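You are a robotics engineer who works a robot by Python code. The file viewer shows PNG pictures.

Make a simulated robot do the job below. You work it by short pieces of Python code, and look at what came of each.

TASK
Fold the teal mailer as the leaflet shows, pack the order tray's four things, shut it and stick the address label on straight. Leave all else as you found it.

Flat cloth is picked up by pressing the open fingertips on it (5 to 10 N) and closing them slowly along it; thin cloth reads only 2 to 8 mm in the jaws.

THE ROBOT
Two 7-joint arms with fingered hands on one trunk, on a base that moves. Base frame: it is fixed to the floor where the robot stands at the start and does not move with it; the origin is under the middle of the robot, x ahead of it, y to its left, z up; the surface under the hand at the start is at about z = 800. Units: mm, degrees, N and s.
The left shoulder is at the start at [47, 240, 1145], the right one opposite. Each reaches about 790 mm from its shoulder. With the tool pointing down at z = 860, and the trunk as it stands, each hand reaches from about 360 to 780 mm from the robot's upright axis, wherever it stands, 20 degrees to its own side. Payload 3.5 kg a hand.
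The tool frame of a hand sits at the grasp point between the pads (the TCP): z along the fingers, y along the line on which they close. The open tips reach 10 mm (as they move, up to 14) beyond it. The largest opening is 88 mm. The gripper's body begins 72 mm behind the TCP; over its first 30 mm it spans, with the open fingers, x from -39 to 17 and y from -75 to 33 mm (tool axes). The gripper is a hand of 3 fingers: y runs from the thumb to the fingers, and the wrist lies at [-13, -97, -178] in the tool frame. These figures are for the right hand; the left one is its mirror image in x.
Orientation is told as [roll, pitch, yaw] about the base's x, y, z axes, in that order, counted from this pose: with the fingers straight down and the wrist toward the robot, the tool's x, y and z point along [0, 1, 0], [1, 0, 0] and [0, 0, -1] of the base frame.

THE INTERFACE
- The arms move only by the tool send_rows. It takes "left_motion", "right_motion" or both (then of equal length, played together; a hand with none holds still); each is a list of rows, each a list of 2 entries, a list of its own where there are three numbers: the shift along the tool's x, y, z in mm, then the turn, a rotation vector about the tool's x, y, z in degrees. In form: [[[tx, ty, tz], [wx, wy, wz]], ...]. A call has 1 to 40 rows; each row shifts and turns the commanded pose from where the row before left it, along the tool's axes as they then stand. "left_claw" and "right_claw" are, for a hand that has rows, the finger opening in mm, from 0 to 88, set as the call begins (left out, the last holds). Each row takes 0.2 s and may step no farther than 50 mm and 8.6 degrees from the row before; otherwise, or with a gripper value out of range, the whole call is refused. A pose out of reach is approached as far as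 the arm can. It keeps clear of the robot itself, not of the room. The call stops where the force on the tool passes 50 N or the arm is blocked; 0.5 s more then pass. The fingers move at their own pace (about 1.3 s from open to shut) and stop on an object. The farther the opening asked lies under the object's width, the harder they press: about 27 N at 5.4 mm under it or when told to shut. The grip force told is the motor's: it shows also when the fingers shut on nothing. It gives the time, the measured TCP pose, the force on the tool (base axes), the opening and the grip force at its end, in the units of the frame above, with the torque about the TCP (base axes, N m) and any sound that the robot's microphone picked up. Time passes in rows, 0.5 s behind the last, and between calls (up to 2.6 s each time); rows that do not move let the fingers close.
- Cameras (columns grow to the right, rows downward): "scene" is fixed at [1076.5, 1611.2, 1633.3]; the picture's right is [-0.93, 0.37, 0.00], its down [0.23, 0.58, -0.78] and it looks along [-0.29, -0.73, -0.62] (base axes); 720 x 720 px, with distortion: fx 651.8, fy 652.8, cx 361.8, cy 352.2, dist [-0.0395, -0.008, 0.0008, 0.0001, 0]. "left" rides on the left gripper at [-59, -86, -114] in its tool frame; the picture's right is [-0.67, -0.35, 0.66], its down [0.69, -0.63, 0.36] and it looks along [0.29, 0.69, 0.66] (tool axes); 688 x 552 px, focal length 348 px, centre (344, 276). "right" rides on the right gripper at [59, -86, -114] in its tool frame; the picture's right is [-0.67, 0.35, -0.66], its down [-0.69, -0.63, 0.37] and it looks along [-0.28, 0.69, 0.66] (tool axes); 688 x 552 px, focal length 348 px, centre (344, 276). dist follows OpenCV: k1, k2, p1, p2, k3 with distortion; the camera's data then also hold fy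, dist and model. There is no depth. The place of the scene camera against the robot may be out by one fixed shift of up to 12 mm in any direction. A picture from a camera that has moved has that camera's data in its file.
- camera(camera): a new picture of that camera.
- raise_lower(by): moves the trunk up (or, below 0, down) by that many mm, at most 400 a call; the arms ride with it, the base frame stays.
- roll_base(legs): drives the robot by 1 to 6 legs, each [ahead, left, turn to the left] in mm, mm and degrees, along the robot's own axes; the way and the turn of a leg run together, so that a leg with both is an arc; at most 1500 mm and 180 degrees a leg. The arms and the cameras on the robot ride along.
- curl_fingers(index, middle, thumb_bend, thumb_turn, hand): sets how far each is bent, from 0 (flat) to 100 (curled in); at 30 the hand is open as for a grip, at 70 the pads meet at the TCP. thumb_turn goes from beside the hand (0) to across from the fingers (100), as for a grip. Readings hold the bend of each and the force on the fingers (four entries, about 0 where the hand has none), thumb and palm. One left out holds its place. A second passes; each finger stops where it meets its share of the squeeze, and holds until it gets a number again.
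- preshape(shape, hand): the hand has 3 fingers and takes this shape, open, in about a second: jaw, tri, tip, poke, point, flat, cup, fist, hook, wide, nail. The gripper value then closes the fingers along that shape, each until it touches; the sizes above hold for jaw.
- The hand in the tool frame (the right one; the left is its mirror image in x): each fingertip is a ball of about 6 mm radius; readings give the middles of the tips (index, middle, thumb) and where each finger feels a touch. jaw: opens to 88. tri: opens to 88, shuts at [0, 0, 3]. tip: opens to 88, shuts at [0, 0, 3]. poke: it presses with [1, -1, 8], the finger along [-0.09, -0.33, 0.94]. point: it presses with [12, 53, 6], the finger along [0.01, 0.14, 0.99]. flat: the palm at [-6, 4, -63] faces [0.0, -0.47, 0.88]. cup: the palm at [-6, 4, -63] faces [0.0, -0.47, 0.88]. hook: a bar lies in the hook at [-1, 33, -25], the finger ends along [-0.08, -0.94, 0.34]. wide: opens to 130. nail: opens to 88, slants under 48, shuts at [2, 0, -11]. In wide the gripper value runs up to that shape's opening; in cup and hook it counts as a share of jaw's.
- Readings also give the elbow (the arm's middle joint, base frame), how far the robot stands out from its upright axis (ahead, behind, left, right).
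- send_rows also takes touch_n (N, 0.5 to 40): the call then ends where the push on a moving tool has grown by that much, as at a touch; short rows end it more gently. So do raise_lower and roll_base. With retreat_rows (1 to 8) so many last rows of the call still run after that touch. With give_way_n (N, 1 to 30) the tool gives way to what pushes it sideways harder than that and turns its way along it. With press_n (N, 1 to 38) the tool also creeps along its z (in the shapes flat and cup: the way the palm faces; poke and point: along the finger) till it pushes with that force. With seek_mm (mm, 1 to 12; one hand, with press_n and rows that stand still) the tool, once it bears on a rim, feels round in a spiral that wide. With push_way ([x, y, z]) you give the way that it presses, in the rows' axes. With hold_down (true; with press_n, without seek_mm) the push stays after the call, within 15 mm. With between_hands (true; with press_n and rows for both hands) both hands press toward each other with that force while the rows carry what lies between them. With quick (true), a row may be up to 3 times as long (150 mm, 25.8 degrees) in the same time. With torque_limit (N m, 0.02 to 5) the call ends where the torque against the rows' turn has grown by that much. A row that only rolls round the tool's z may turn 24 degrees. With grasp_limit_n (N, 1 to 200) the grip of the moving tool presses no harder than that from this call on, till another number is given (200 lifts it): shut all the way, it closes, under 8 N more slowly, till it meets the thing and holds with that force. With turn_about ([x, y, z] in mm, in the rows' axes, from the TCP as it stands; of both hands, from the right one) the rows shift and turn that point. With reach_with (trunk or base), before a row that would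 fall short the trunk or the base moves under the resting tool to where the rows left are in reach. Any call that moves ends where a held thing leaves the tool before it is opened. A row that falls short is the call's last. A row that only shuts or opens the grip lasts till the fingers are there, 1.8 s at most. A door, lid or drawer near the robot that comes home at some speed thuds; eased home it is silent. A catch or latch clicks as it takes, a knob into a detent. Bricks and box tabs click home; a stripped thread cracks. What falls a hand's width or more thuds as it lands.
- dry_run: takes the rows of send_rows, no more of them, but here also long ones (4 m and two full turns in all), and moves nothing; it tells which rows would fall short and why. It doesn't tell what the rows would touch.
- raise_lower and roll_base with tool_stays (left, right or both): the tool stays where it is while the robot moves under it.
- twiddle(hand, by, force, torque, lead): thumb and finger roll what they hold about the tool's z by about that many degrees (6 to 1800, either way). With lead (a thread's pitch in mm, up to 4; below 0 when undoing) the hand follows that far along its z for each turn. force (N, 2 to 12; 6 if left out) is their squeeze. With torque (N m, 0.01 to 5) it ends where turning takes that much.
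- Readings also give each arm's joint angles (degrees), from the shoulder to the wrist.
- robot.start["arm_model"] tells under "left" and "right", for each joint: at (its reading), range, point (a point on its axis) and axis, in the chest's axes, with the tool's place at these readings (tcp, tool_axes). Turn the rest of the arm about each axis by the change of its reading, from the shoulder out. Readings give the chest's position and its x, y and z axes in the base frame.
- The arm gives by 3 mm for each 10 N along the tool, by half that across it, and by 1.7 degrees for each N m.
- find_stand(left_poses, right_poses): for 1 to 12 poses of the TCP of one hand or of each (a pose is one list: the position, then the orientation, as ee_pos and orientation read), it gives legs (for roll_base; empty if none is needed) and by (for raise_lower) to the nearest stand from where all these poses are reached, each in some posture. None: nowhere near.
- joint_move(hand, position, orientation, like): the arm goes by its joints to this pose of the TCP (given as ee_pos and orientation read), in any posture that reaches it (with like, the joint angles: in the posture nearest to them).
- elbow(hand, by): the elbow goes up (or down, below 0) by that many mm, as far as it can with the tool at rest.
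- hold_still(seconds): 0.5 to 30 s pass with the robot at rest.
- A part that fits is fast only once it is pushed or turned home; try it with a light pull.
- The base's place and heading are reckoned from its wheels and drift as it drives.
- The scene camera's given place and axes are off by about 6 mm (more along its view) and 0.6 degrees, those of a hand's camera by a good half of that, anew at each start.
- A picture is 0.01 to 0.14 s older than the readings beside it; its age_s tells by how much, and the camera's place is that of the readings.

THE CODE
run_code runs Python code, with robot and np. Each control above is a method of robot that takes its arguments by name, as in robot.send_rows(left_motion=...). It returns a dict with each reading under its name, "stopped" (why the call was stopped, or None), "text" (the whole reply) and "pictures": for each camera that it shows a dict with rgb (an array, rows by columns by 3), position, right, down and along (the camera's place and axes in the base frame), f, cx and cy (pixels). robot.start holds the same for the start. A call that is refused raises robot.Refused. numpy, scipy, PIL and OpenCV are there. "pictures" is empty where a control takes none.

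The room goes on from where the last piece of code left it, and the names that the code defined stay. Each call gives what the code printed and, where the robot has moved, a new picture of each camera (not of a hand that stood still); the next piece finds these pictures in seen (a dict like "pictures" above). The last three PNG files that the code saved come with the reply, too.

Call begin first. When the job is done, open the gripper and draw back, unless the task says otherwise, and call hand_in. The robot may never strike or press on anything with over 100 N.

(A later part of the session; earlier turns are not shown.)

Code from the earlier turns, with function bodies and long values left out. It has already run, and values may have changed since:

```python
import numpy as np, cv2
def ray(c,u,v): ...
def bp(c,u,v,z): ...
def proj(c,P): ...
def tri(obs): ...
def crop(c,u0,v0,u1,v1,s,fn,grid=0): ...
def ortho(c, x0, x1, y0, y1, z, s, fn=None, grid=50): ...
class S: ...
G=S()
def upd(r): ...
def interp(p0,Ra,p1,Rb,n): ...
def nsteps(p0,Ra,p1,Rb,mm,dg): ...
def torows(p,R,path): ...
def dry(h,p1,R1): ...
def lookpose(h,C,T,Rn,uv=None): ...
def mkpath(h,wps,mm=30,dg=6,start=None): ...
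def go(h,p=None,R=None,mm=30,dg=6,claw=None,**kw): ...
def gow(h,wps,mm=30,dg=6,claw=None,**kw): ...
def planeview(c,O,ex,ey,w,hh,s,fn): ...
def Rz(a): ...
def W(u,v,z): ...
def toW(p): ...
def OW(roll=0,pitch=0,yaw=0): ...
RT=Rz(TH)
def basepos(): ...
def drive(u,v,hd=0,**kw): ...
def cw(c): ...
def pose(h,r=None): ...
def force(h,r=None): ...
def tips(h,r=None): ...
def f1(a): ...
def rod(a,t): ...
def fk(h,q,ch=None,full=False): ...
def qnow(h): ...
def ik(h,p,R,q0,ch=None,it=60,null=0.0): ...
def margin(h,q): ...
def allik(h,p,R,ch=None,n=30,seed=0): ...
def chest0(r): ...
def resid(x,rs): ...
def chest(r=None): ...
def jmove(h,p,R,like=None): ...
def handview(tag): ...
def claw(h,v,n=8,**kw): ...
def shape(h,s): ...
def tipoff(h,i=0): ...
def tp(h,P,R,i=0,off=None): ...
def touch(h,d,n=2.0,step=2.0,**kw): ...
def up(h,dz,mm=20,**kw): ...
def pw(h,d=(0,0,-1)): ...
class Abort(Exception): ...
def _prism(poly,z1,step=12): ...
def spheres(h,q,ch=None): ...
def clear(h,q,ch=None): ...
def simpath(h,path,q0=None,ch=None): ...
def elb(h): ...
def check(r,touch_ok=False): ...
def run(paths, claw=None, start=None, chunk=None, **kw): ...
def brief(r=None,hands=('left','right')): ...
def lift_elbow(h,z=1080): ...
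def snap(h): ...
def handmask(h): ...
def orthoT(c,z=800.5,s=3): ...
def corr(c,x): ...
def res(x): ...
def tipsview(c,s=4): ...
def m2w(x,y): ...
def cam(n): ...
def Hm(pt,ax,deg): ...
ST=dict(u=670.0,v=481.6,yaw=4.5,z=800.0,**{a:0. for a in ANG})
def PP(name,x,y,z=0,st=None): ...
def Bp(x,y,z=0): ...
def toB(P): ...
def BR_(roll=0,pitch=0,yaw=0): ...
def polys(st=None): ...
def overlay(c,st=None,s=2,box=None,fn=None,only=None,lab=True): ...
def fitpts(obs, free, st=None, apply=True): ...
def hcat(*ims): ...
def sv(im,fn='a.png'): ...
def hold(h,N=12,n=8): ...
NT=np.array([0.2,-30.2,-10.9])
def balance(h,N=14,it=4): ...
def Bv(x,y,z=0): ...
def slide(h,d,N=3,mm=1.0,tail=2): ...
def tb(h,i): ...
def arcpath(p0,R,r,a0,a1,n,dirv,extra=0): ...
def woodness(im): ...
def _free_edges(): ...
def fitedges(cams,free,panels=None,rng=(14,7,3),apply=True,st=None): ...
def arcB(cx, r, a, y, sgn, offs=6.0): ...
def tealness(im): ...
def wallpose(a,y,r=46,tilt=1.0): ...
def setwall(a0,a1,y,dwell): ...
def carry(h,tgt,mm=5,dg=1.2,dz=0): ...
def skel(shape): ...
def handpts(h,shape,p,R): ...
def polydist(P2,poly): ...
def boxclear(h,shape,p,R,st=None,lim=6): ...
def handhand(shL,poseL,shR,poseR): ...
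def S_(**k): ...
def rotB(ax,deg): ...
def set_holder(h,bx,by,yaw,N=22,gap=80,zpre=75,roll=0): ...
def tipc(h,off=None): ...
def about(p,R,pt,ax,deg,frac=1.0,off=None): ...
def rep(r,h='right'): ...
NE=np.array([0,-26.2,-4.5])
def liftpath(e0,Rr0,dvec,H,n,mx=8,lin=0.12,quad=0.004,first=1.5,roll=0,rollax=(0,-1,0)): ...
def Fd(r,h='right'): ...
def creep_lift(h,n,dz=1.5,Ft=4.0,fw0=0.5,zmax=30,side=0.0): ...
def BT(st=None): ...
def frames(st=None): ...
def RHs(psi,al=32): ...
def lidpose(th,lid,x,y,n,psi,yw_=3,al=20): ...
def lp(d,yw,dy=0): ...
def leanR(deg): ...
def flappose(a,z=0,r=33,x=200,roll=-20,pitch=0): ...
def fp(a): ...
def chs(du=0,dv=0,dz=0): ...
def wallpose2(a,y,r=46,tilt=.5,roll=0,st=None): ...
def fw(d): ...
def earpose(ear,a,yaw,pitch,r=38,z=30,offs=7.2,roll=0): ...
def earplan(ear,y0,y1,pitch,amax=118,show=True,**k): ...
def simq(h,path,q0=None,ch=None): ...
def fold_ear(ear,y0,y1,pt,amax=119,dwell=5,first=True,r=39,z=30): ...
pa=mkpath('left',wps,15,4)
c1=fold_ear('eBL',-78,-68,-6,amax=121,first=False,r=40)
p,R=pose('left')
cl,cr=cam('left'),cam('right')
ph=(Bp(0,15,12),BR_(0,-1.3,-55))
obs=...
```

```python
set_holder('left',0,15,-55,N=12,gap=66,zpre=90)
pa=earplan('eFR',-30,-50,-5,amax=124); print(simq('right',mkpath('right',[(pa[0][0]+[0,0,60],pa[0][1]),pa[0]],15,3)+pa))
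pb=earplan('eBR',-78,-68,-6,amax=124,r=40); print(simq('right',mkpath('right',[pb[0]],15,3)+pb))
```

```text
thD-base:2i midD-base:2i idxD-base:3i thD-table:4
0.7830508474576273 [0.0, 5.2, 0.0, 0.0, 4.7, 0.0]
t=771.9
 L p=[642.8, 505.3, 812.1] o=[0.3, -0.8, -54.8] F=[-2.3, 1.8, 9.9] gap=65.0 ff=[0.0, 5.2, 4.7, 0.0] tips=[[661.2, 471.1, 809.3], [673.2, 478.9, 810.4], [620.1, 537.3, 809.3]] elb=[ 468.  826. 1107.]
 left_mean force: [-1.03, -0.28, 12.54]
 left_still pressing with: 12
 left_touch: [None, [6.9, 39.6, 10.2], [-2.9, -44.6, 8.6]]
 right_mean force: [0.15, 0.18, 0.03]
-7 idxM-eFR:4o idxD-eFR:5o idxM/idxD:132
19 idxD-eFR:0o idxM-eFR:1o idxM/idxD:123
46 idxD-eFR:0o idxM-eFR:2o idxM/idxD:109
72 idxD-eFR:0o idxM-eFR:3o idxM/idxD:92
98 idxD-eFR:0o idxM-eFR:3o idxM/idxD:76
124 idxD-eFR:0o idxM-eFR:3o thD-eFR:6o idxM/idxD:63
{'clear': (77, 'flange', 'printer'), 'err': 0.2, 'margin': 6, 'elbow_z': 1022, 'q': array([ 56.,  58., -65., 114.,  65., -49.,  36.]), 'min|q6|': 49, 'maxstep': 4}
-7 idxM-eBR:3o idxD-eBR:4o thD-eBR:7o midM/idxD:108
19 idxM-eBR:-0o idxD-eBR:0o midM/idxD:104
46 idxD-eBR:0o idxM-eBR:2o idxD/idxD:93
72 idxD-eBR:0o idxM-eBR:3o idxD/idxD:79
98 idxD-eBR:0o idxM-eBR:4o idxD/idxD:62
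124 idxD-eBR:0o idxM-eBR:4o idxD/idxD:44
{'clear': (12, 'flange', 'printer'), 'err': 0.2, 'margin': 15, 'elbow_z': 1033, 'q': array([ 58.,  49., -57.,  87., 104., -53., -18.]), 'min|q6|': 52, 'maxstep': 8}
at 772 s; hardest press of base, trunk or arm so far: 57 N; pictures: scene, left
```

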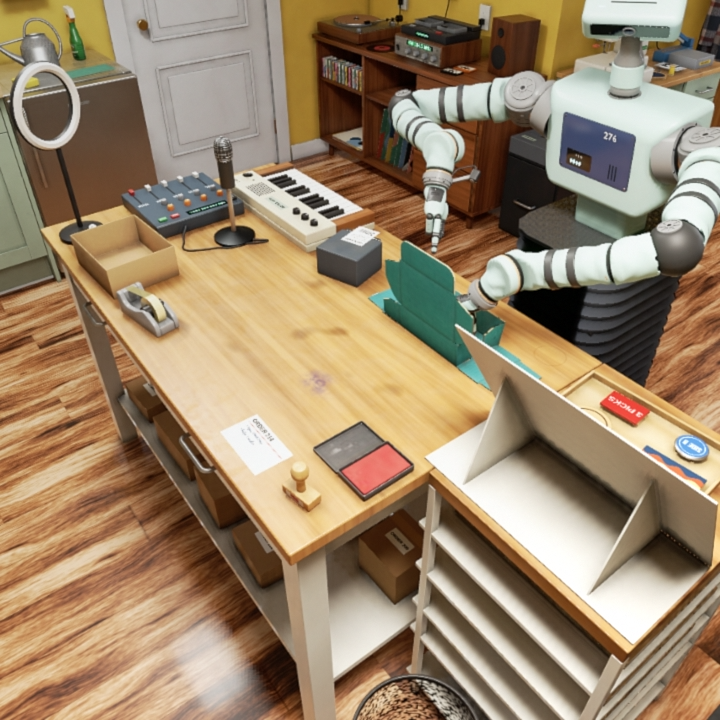

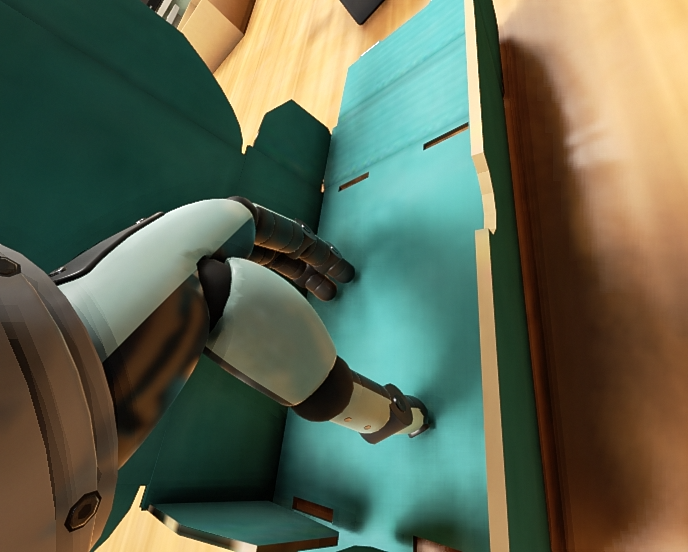

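```python
pa=earplan('eFR',-30,-50,-5,amax=124,show=False)
go('right',pa[0][0]+[0,0,60],pa[0][1],mm=20)
c1=fold_ear('eFR',-30,-50,-5,amax=124)
up('right',55); ST.update(eFR=95); lift_elbow('right',1080)
pb=earplan('eBR',-78,-68,-2,amax=125,show=False,r=39)
p,R=pb[0]
wps=[(p+Bv(-50,-30,55),BR_(0,-3,60)),(p+Bv(0,-24,32),R),(p+Bv(0,-8,8),R),(p,R)]
pa=mkpath('right',wps,12,4); print(simq('right',pa+pb)); print([boxclear('right','point',*q,lim=8) for q in pa[::2]])
cl,cr=cam('left'),cam('right')
sv(hcat(overlay(c1,S_(eFR=124),s=1.3),overlay(cr,s=1.3)),'a.png')
```

```text
[0.4, -0.6, 0.4] [0.7, 0.0, 0.0, 0.0, 0.1, 0.1] [[15.9, 56.3, 2.6], None, None] [ 380.   32. 1050.]
{'clear': (23, 'flange', 'printer'), 'err': 0.2, 'margin': 23, 'elbow_z': 1051, 'q': array([ 64.,  50., -64.,  87., 105., -53., -14.]), 'min|q6|': 49, 'maxstep': 8}
['', '', '', '', '', '', '', '', 'idxD-eBR:7o']
at 788 s; hardest press of base, trunk or arm so far: 57 N; pictures: scene, right, a.png
```

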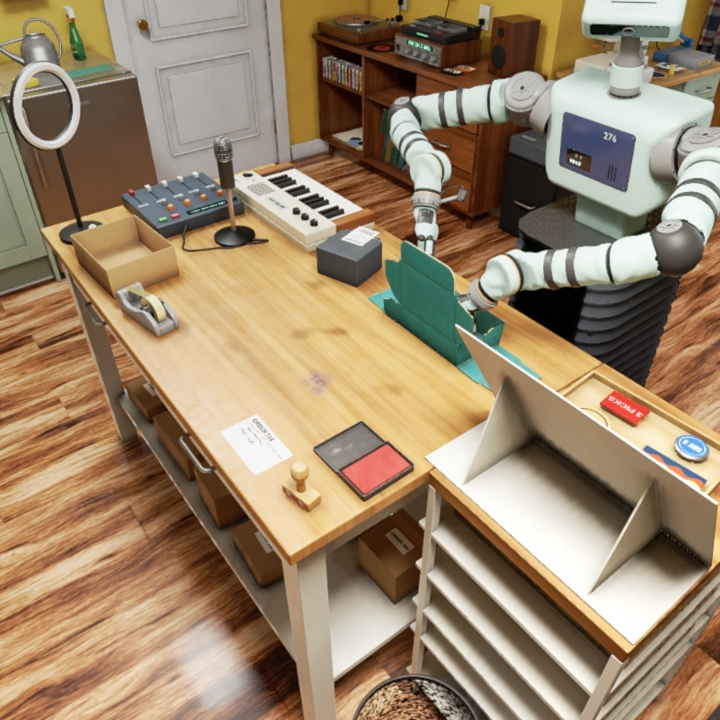

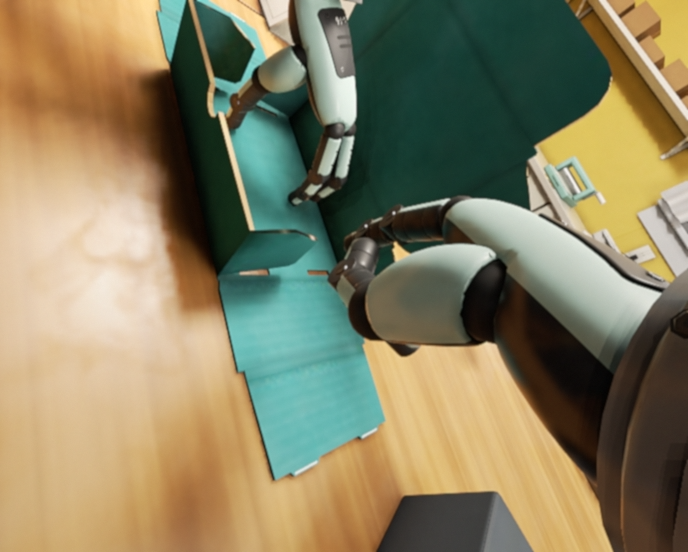

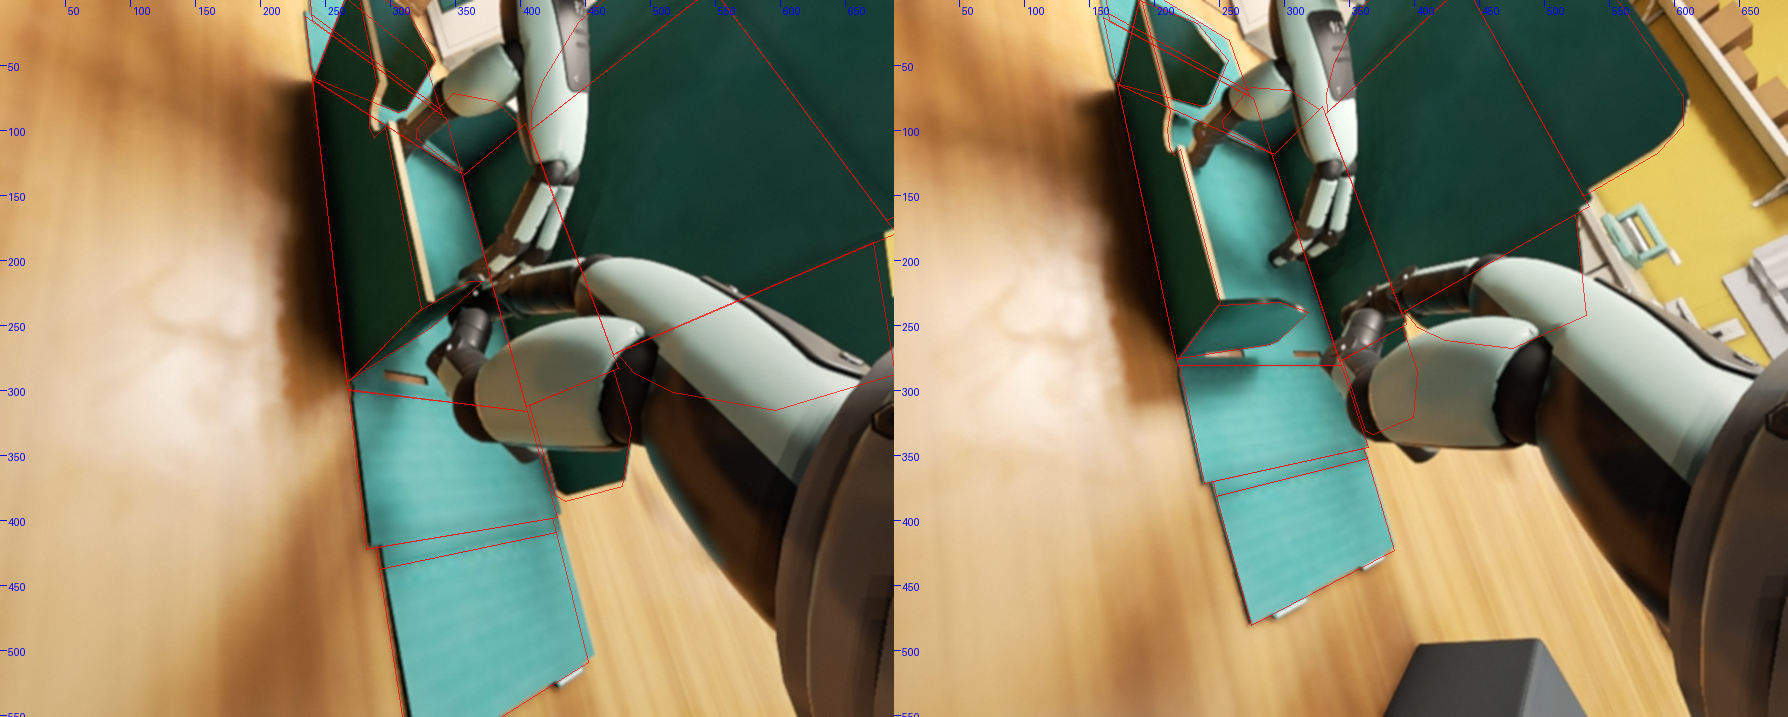

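```python
run({'right':pa}); print(elb('right'))
c1=fold_ear('eBR',-78,-68,-2,amax=125,first=False,r=39)
p,R=pose('right'); go('right',p+Bv(-30,-10,65),BR_(0,-3,55),mm=15); ST.update(eBR=96)
cl,cr=cam('left'),cam('right')
sv(hcat(overlay(cl,s=1.3),overlay(cr,s=1.3)),'a.png')
```

```text
[ 443.  110. 1052.]
[-0.4, -0.6, 0.2] [0.6, 0.0, 0.0, 0.0, 0.0, 0.0] [[9.0, 58.6, 5.5], None, None] [ 420.   72. 1062.]
at 808 s; hardest press of base, trunk or arm so far: 57 N; pictures: scene, right, a.png
```

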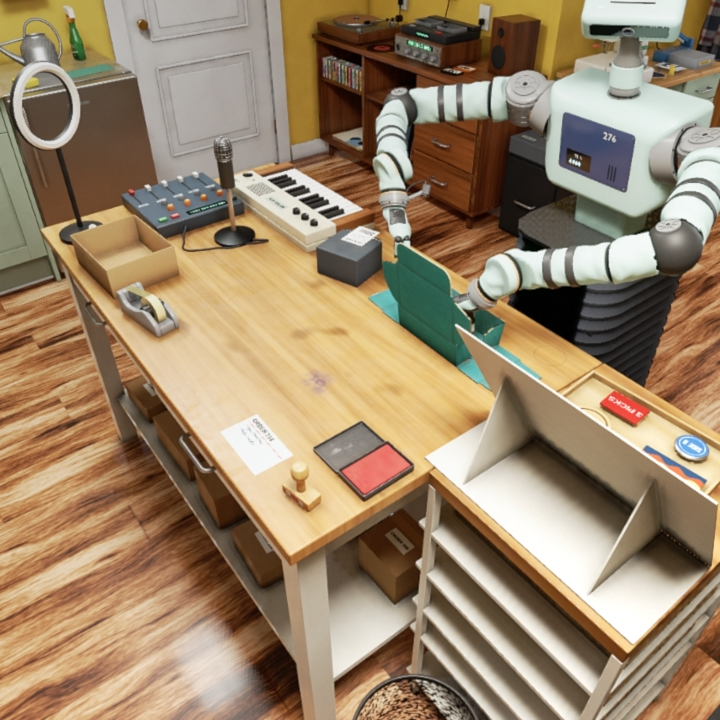

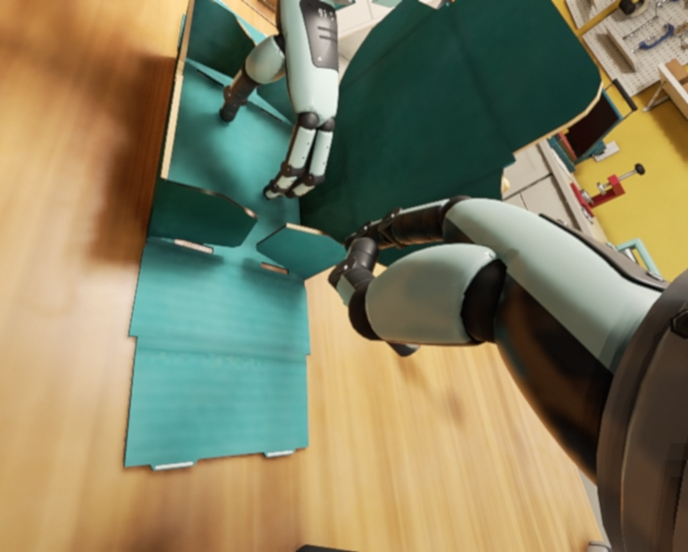

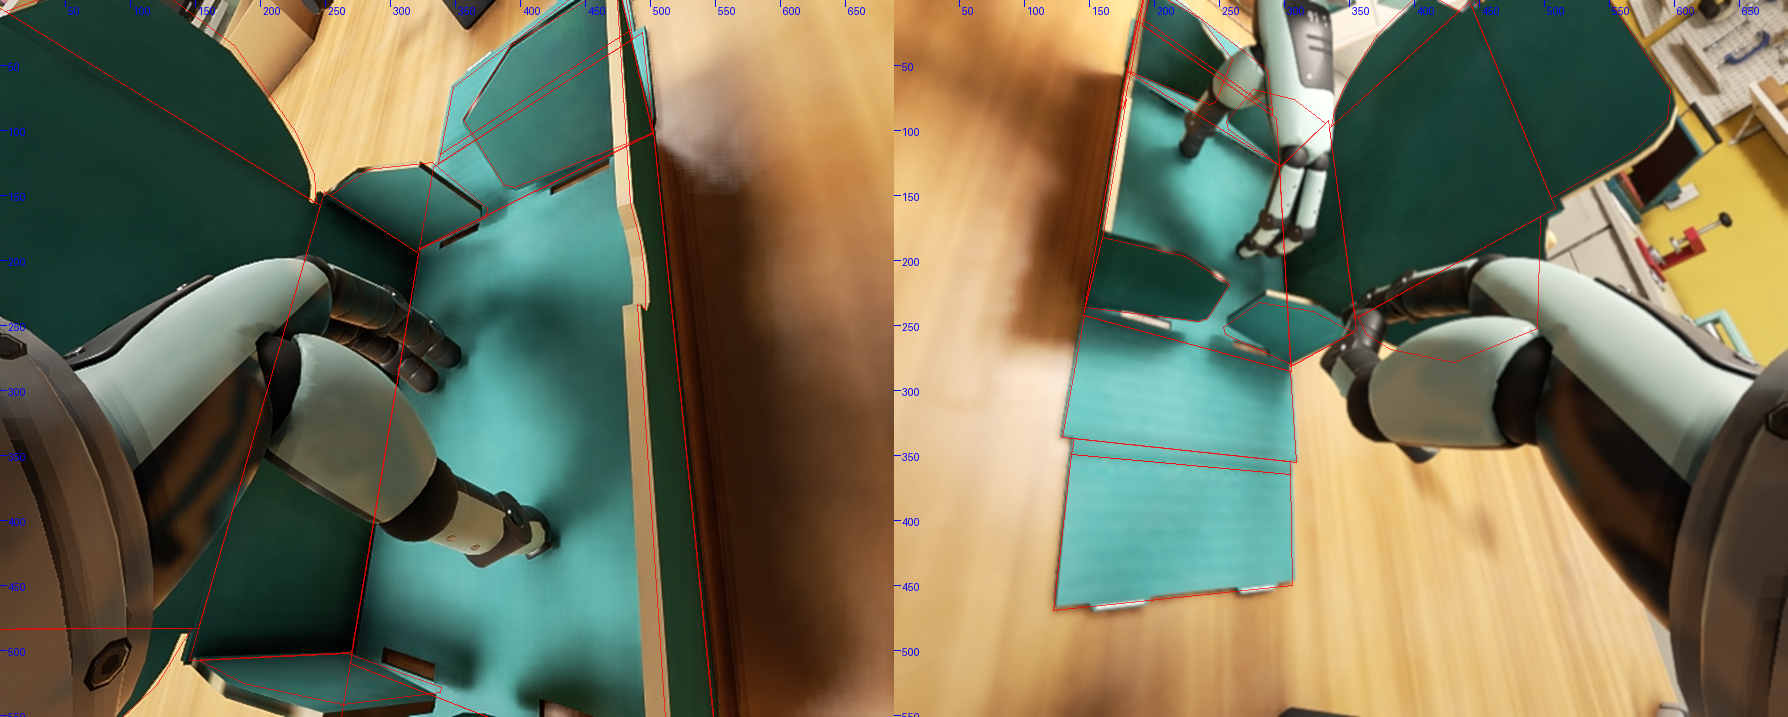

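```python
ST.update(B=84,F=80.5,eBR=99,eBL=88,eFL=88,eFR=96)
print(NT,NE)
p,R=pose('left'); up('left',10,mm=4); gow('left',[(p+Bv(-10,10,85),R),(Bp(-30,170,110),BR_(0,-8,-70))],mm=25)
shape('left','nail'); claw('left',46,4,grasp_limit_n=200); print(G.last['left_fingertips'])
p,R=pose('right'); go('right',p+Bv(-10,0,25),R); 
set_holder('right',-2,-38,55,N=20,gap=60,zpre=90)
for yw in (-90,-80,-70):
    Rn=BR_(0,-10,yw); pn=Bp(0,222,0)-Rn@NE
    print(yw,simq('left',mkpath('left',[(pn+[0,0,40],Rn),(pn,Rn)],15,4)))
```

```text
[  0.2 -30.2 -10.9] [  0.  -26.2  -4.5]
[[0.1, 28.6, -10.1], [9.0, -3.4, -40.1], [0.3, -30.1, -10.7]]
thD-base:2i midD-base:2i idxD-base:3i thD-table:4
0.5823529411764707 [5.8, 0.6, 0.1, 0.1, 11.9, 0.0]
t=826.7
 R p=[640.4, 459.1, 811.9] o=[0.0, -0.6, 55.1] F=[-0.5, -2.2, 17.9] gap=54.1 ff=[5.8, 0.6, 11.9, 0.0] tips=[[654.0, 486.9, 809.9], [667.1, 481.8, 810.1], [620.7, 429.1, 809.3]] elb=[ 447.  130. 1046.]
 left_mean force: [0.17, 0.13, 0.02]
 right_mean force: [-1.06, -3.76, 19.69]
 right_still pressing with: 20
 right_touch: [[8.3, 32.2, 10.9], [-6.3, 33.5, 10.0], [3.6, -41.3, 8.7]]
-90 {'clear': (44, 'flange', 'tray'), 'err': 0.0, 'margin': 15, 'elbow_z': 1062, 'q': array([ 60.,  57., -68.,  72., 149., -66., -69.]), 'min|q6|': 44, 'maxstep': 6}
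-80 {'clear': (44, 'flange', 'tray'), 'err': 0.0, 'margin': 20, 'elbow_z': 1065, 'q': array([ 59.,  60., -68.,  78., 143., -54., -63.]), 'min|q6|': 42, 'maxstep': 5}
-70 {'clear': (44, 'flange', 'tray'), 'err': 0.0, 'margin': 28, 'elbow_z': 1072, 'q': array([ 58.,  63., -69.,  83., 136., -42., -56.]), 'min|q6|': 40, 'maxstep': 3}
at 827 s; hardest press of base, trunk or arm so far: 57 N; pictures: scene, right, left
```

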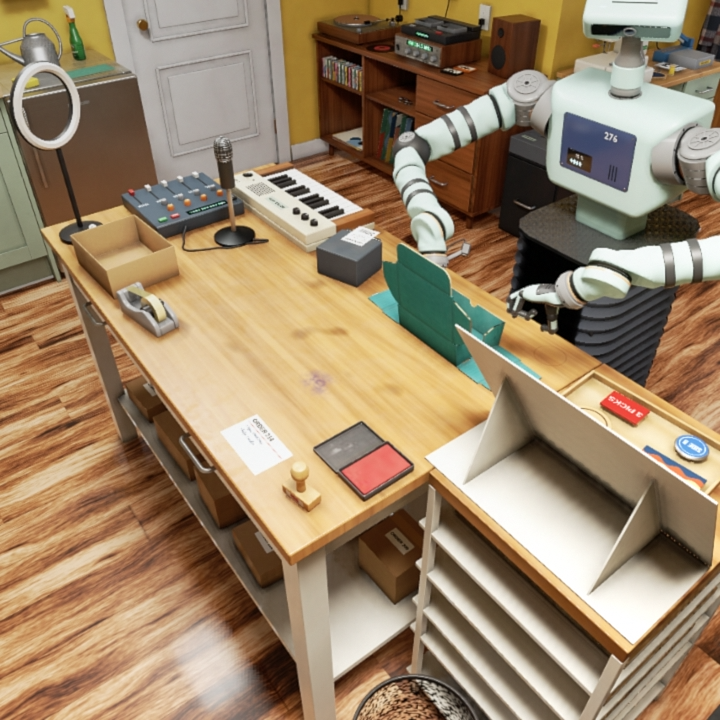

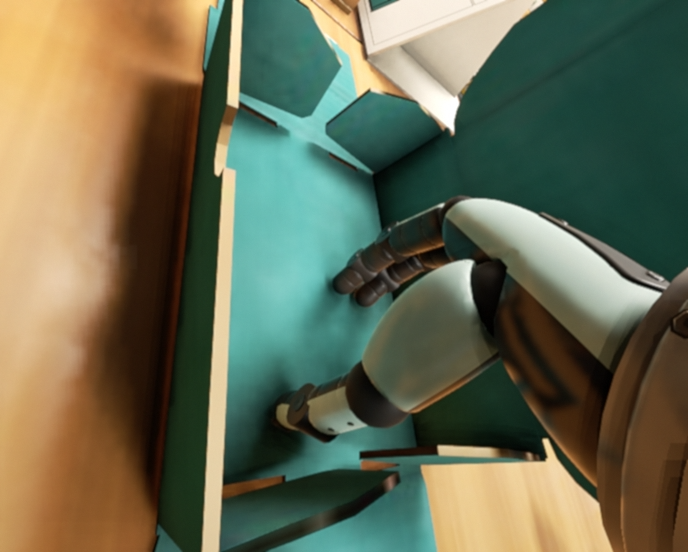

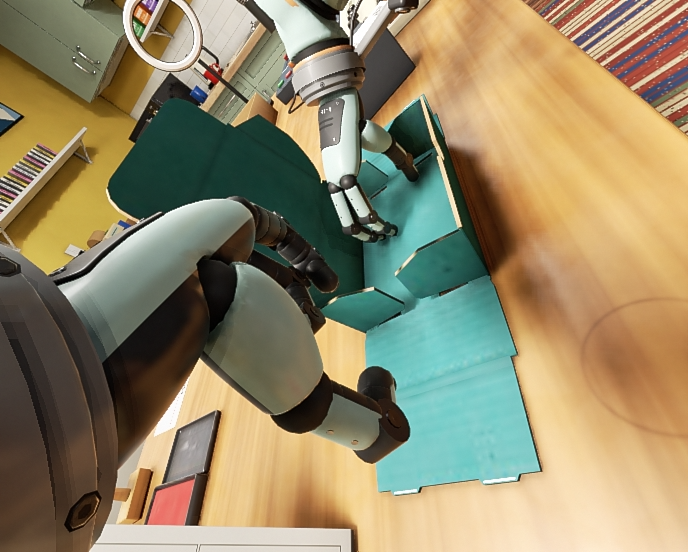

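```python
cl=cam('left'); fitedges([cl],['u','v','yaw'],panels=['oL','iL','oR','iR'],rng=(6,3))
Rn=BR_(0,-10,-86); pn=Bp(0,224,0)-Rn@NE
gow('left',[(pn+[0,0,45],Rn),(pn+[0,0,8],Rn)],mm=15); lift_elbow('left',1080)
r=touch('left',[0,0,-12],n=1.5,step=1); print(f1(tipc('left',NE)),r['stopped'])
def repL(r,h='left'): print(f1(tipc(h,NE)),'F',f1(Rz(-ST['yaw'])@RT.T@r.get(h+'_mean force',r[h+'_force'])),r[h+'_finger forces'][4],r.get(h+'_touch'))
r=slide('left',Bv(0,-6),N=1.5,tail=3); repL(r)
r=slide('left',Bv(0,-2.5),N=1.5,tail=3); repL(r)
cl=cam('left'); overlay(cl,s=3,box=(250,250,600,552),fn='a.png');
```

```text
{'u': 641.8, 'v': 489.0, 'yaw': 0.5} n 77 med 0.31
[0.1, 224.2, 0.8] stopped in row 8 (left hand): the force on the tool changed by as much as was asked; the commanded pose now lies on the row's line, as far along as the tool got
[1.9, 218.1, -0.6] F [-0.1, 0.5, 1.3] 2.2 [None, None, [1.6, -27.1, -4.2]]
[0.1, 215.7, -0.2] F [0.7, 2.6, 1.1] 2.3 [None, None, [-1.3, -25.8, -5.8]]
at 836 s; hardest press of base, trunk or arm so far: 57 N; pictures: scene, left, a.png
```

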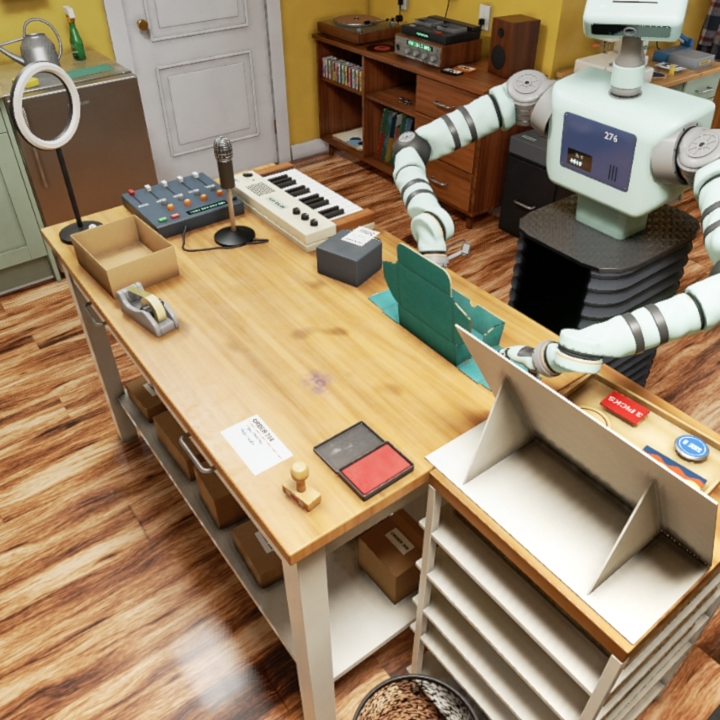

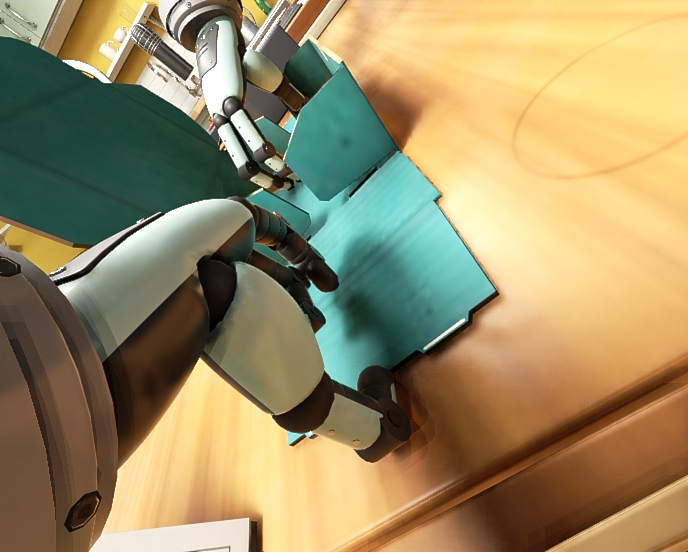

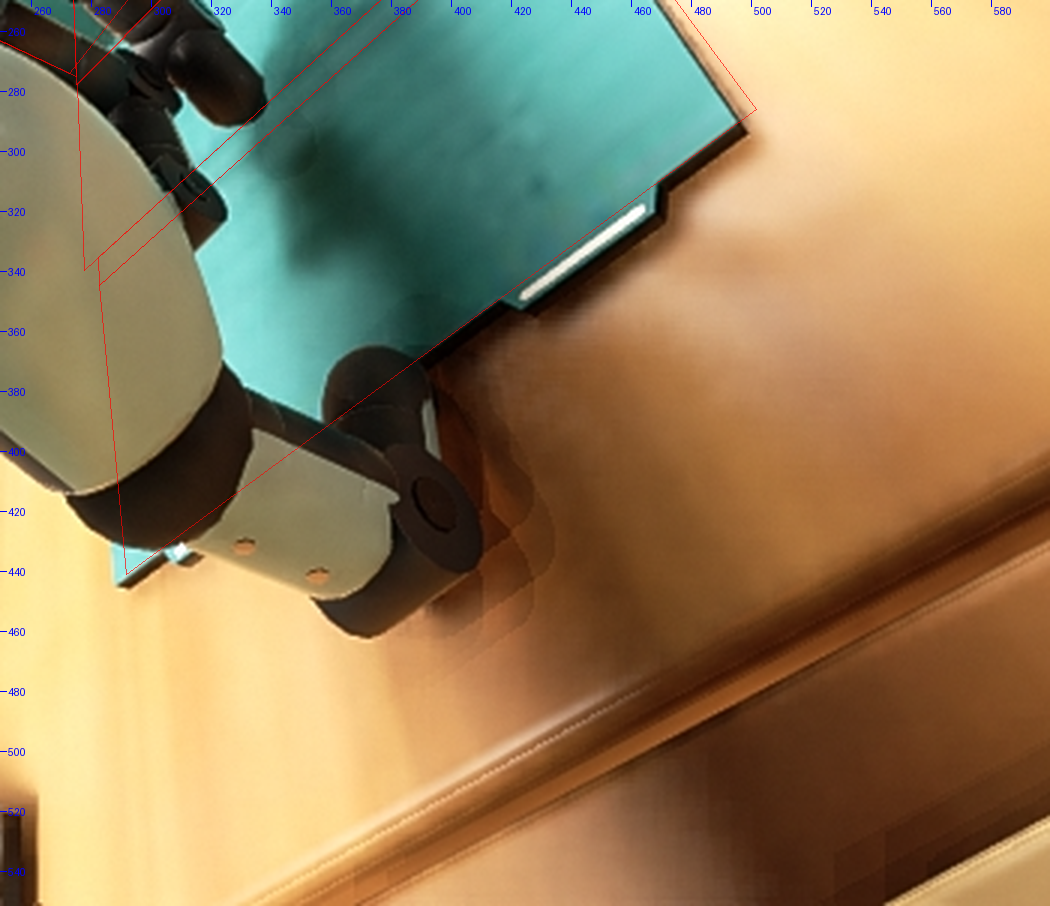

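```python
def FB(r,h): return Rz(-ST['yaw'])@RT.T@np.array(r.get(h+'_mean force',r[h+'_force']))
def nail_lift(h,s,n,dz=1.5,Ft=4.0,fw0=0.3,zmax=30):
    r=G.last
    for k in range(n):
        p,R=pose(h); F=FB(r,h)[1]*s
        fw=np.clip((Ft-F)*0.5,-0.5,1.5)+fw0
        r=run({h:[(p+Bv(0,-s)*fw+[0,0,dz],R)]*4}); repL(r,h)
        if r[h+'_finger forces'][4]<0.2 or tipc(h,NE)[2]>zmax: break
    return r
r=slide('left',Bv(0,-1.8),N=1.5,tail=3); repL(r)
r=nail_lift('left',1,7,dz=1.3,Ft=4.5)
cl=cam('left'); overlay(cl,s=3,box=(250,200,600,502),fn='a.png');
```

```text
[-0.1, 215.2, 0.6] F [0.3, 4.4, 2.2] 5.3 [None, None, [0.2, -25.6, -6.0]]
[-0.0, 214.5, 2.1] F [0.1, 5.0, -0.0] 5.3 [None, None, [0.2, -26.5, -5.3]]
[-0.6, 215.4, 1.6] F [0.1, 6.0, -0.1] 7.1 [None, None, [1.6, -26.6, -4.8]]
[0.4, 216.2, 3.7] F [-0.4, 6.8, 0.2] 7.2 [None, None, [-0.3, -26.7, -5.6]]
[0.3, 215.7, 5.1] F [0.3, 8.1, 0.1] 7.5 [None, None, [-0.3, -26.6, -5.1]]
[-0.2, 215.8, 6.5] F [1.0, 6.3, 0.2] 6.4 [None, None, [0.3, -26.0, -4.1]]
[-1.3, 214.3, 7.0] F [1.1, 4.8, -0.0] 5.1 [None, None, [1.4, -26.4, -4.2]]
[-1.4, 214.1, 9.9] F [1.6, 5.1, 0.2] 5.1 [None, None, [2.1, -25.3, -4.0]]
at 844 s; hardest press of base, trunk or arm so far: 57 N; pictures: scene, left, a.png
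```

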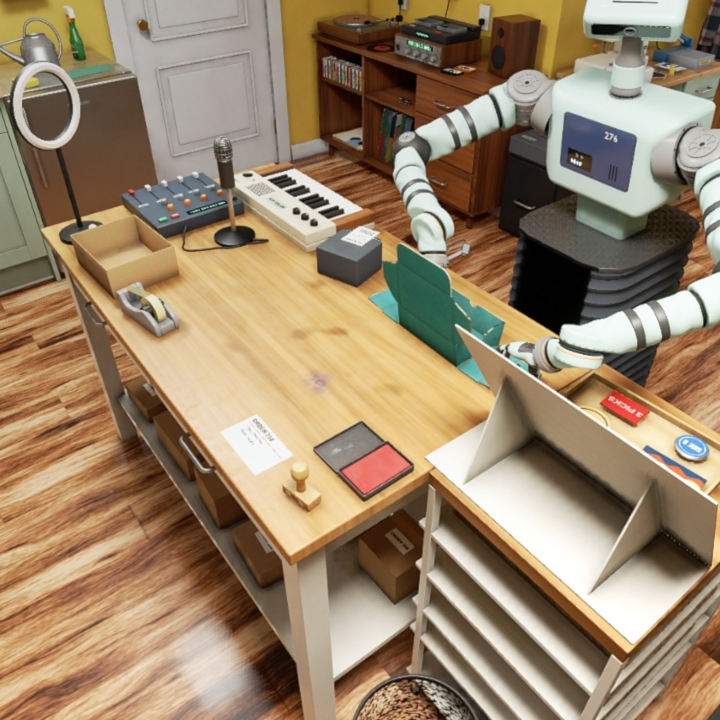

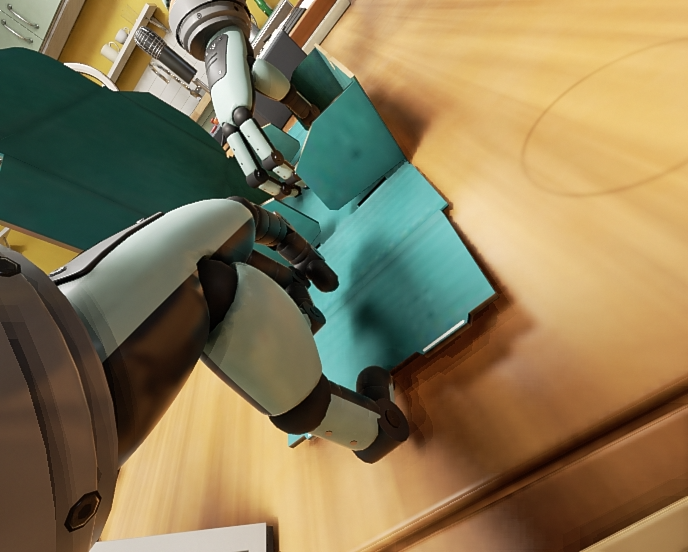

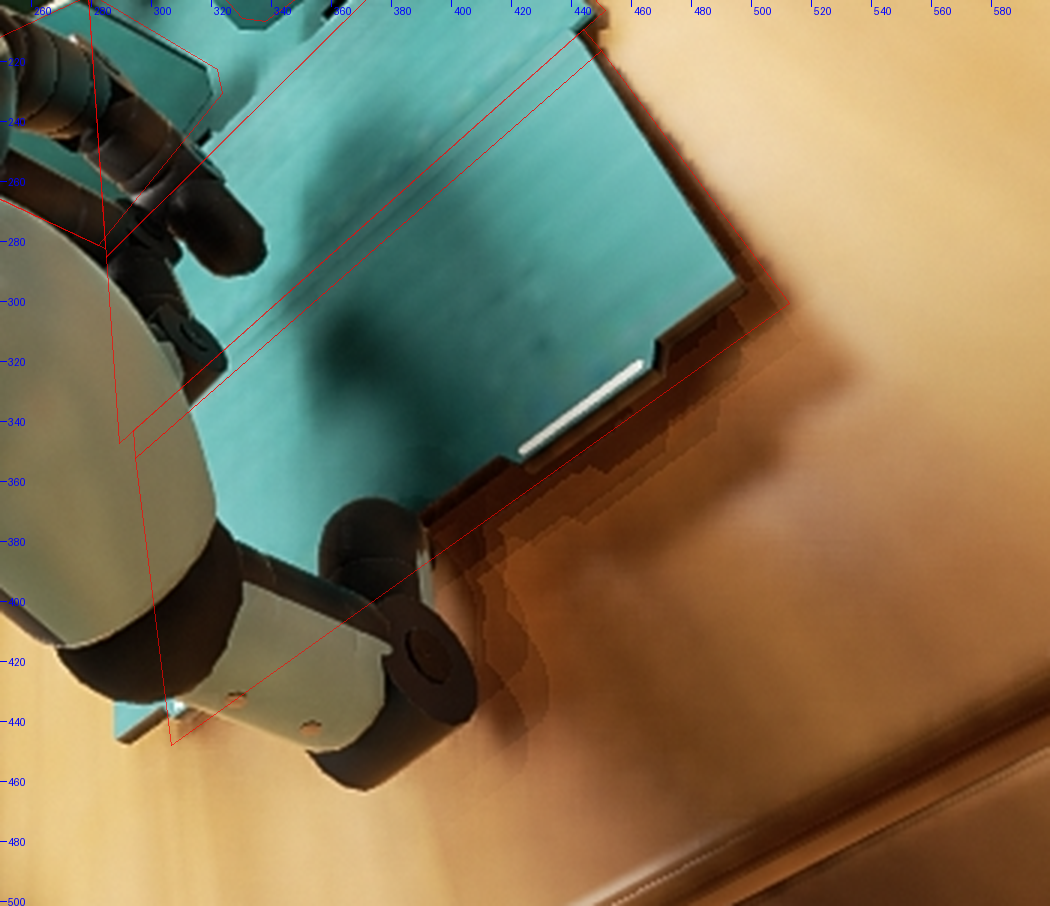

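```python
def arc_lift(h,s,phi_end,dphi=3.5,Ft=3.5,frac=0.5,nrow=3):
    r=G.last
    while True:
        p,R=pose(h); e=tipc(h,NE); y=e[1]*s-94; phi=np.degrees(np.arctan2(e[2],y)); rho=np.hypot(y,e[2])
        if phi>phi_end: break
        F=FB(r,h); Fr=(F[1]*s*y+F[2]*e[2])/rho
        rho2=rho-np.clip((Ft-Fr)*0.5,-0.5,1.5)-0.5; a=np.radians(phi+dphi)
        R2=rotB((s,0,0),dphi*frac)@R; t=Bp(0,s*(94+rho2*np.cos(a)),rho2*np.sin(a))
        pa=mkpath(h,[(t-R2@NE,R2)],4,2); r=run({h:pa+[pa[-1]]*nrow})
        print('phi %.0f rho %.0f'%(phi+dphi,rho2),end=' '); repL(r,h)
        if r[h+'_finger forces'][4]<0.15: break
    return r
r=arc_lift('left',1,30)
cl,cr=cam('left'),cam('right'); sv(hcat(cl['rgb'],cr['rgb']),'a.png')
```

```text
phi 8 rho 120 [2.5, 213.9, 17.8] F [-0.5, 5.1, 0.4] 4.7 [None, None, [1.4, -26.4, -4.2]]
phi 12 rho 121 [-0.4, 214.0, 24.0] F [-0.1, 3.3, -0.0] 3.6 [None, None, [2.4, -26.2, -4.1]]
phi 15 rho 122 [-1.1, 210.6, 32.4] F [1.0, 4.1, 0.4] 3.9 [None, None, [2.5, -25.6, -4.3]]
phi 19 rho 121 [-1.3, 207.0, 39.0] F [0.6, 3.3, 0.5] 3.1 [None, None, [1.4, -26.1, -4.2]]
phi 23 rho 119 [2.7, 203.2, 45.6] F [-0.1, 0.1, 0.0] 0.0 None
at 850 s; hardest press of base, trunk or arm so far: 57 N; pictures: scene, left, a.png
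```

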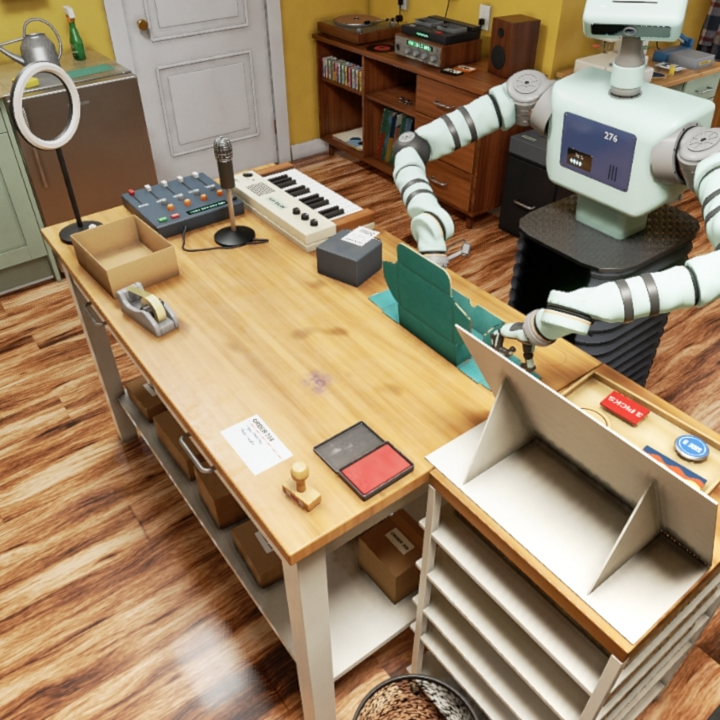

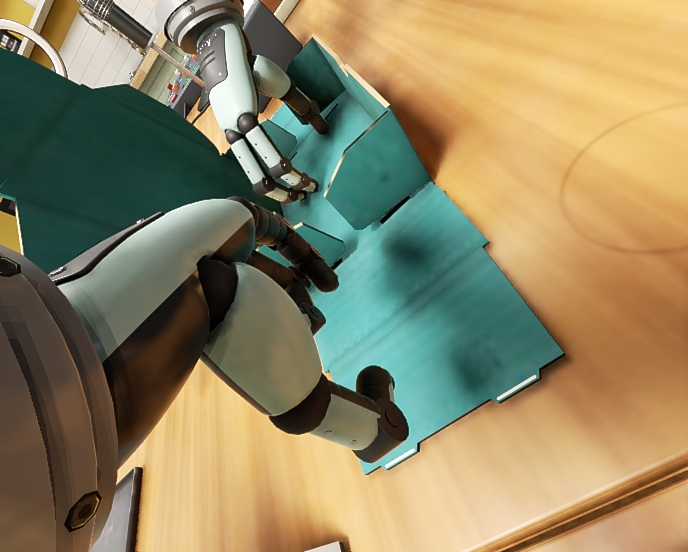

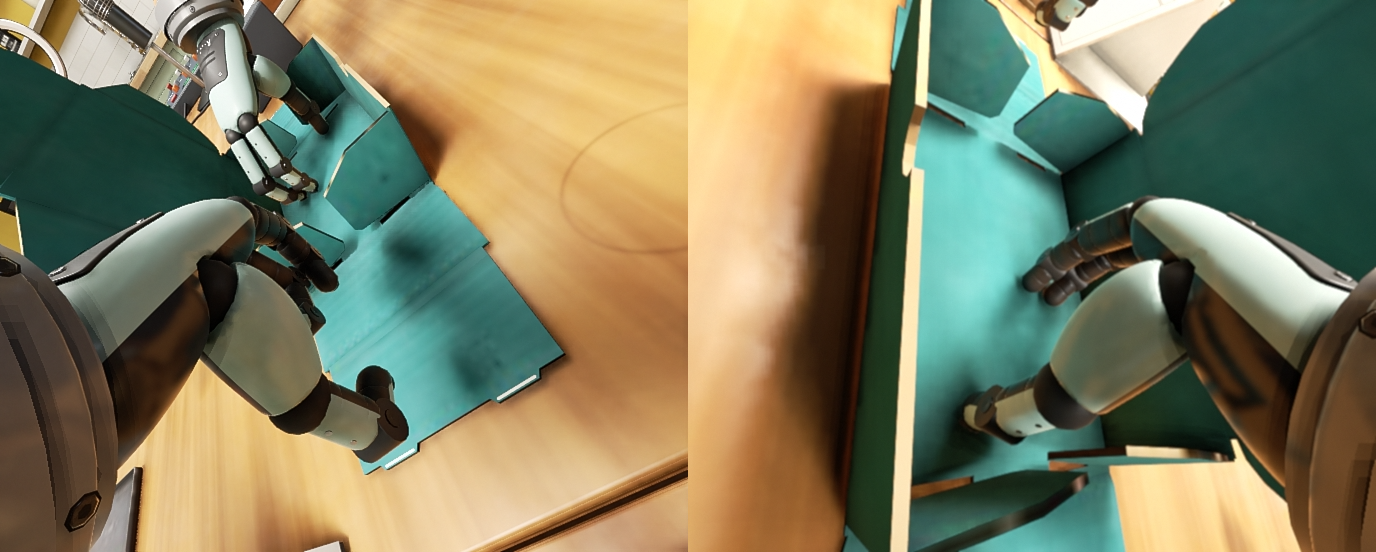

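```python
st=fitpts([(cl,'iL',-53.3,216.7,564,354),(cl,'oL',-60.3,153,489,243),(cl,'iL',53.3,216.7,365,473),(cl,'oL',-60.3,94,431,182)],['u','v','oL'],apply=False); print(toB(PP('iL',0,216.7,0,S_(**st))))
Rn=BR_(0,-14,-86); pn=Bp(0,226,0)-Rn@NE
gow('left',[(pn+[0,0,40],Rn),(pn+[0,0,5],Rn)],mm=12)
cl=cam('left'); overlay(cl,s=3,box=(250,200,600,502),fn='a.png');
```

```text
{'u': 643.0, 'v': 490.4, 'oL': -0.9} res [-0.1  0.  -2.8 -2.   1.6  1.5  1.4  0.4]
[  1.21217146 218.07433766  -1.92728783]
at 851 s; hardest press of base, trunk or arm so far: 57 N; pictures: scene, left, a.png
```

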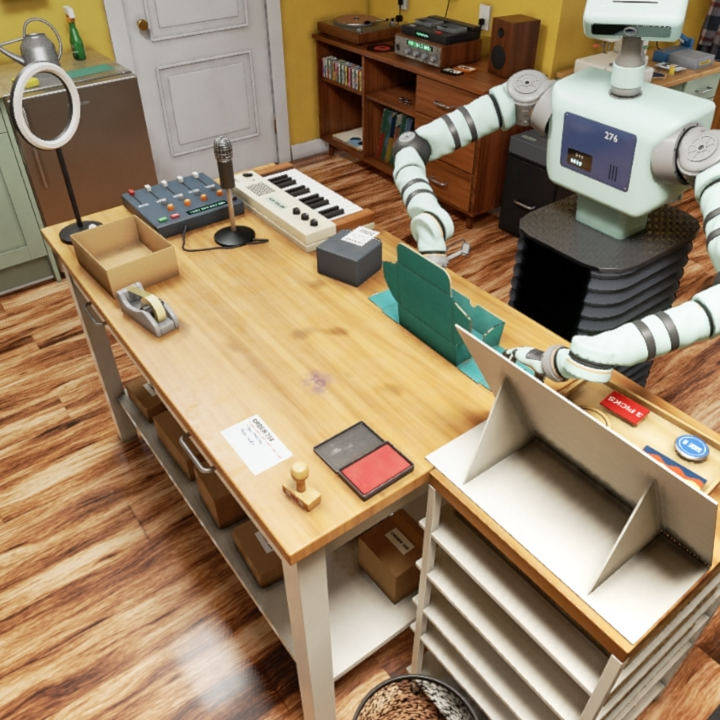

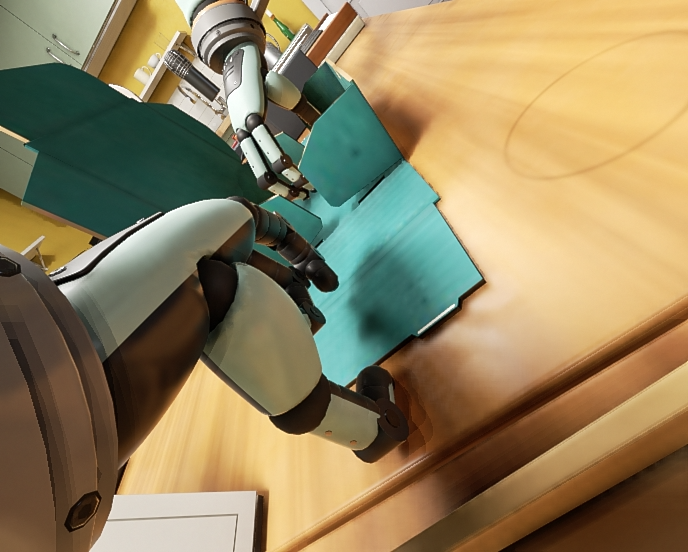

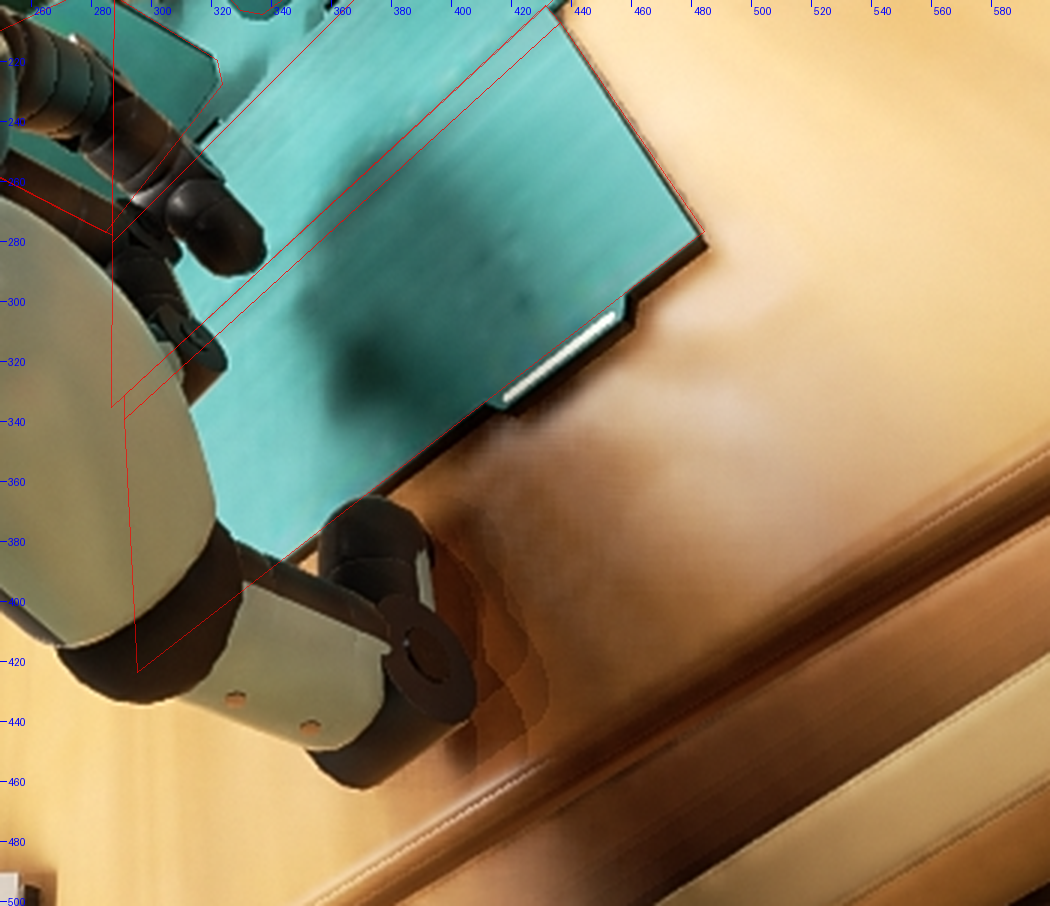

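```python
def nail_engage(h,s,Ft=4.8):
    r=touch(h,[0,0,-9],n=1.5,step=1); 
    d=tipc(h,NE)[1]*s-218.5
    r=slide(h,Bv(0,-s*d),N=1.5,mm=1.5,tail=3); repL(r,h)
    for k in range(5):
        F=FB(r,h)[1]*s
        if F>Ft-0.7: break
        r=slide(h,Bv(0,-s*min(2.2,(Ft-F)*0.7)),N=1.5,tail=3); repL(r,h)
    return r
def nail_arc(h,s,phis,drho,frac=0.0,dwell=2.0):
    p,R=pose(h); e=tipc(h,NE); rho=np.hypot(e[1]*s-94,e[2]); pa=[]
    for ph,d in zip(phis,drho):
        a=np.radians(ph); R2=rotB((s,0,0),ph*frac)@R
        pa.append((Bp(0,s*(94+(rho-d)*np.cos(a)),(rho-d)*np.sin(a))-R2@NE,R2))
    r=run({h:pa+[pa[-1]]*int(dwell/0.2)},chunk=40); repL(r,h); return r
nail_engage('left',1)
phis=np.array([0.8,2,4,7,11,16,21,27,33,39,45,50,54]); drho=np.interp(phis,[0,2,10,20,54],[1.0,1.3,2.0,3.5,5.5])
r=nail_arc('left',1,phis,drho)
cl,cr=cam('left'),cam('right'); sv(hcat(cl['rgb'],cr['rgb']),'a.png')
```

```text
[-0.8, 218.0, 0.5] F [-0.2, 0.3, 1.4] 2.9 [None, None, [3.1, -32.3, -4.2]]
[-0.1, 217.0, 1.0] F [0.3, 0.5, 1.4] 0.6 [None, None, [2.6, -34.7, -5.1]]
[-1.0, 216.1, 0.9] F [-0.0, 3.9, 1.1] 4.1 [None, None, [-0.5, -27.2, -6.0]]
[-0.9, 215.9, 0.8] F [-0.5, 4.4, 1.4] 3.9 [None, None, [0.4, -25.8, -5.6]]
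[0.5, 160.6, 94.6] F [0.0, 0.0, 0.3] 0.1 None
at 863 s; hardest press of base, trunk or arm so far: 57 N; pictures: scene, left, a.png
```

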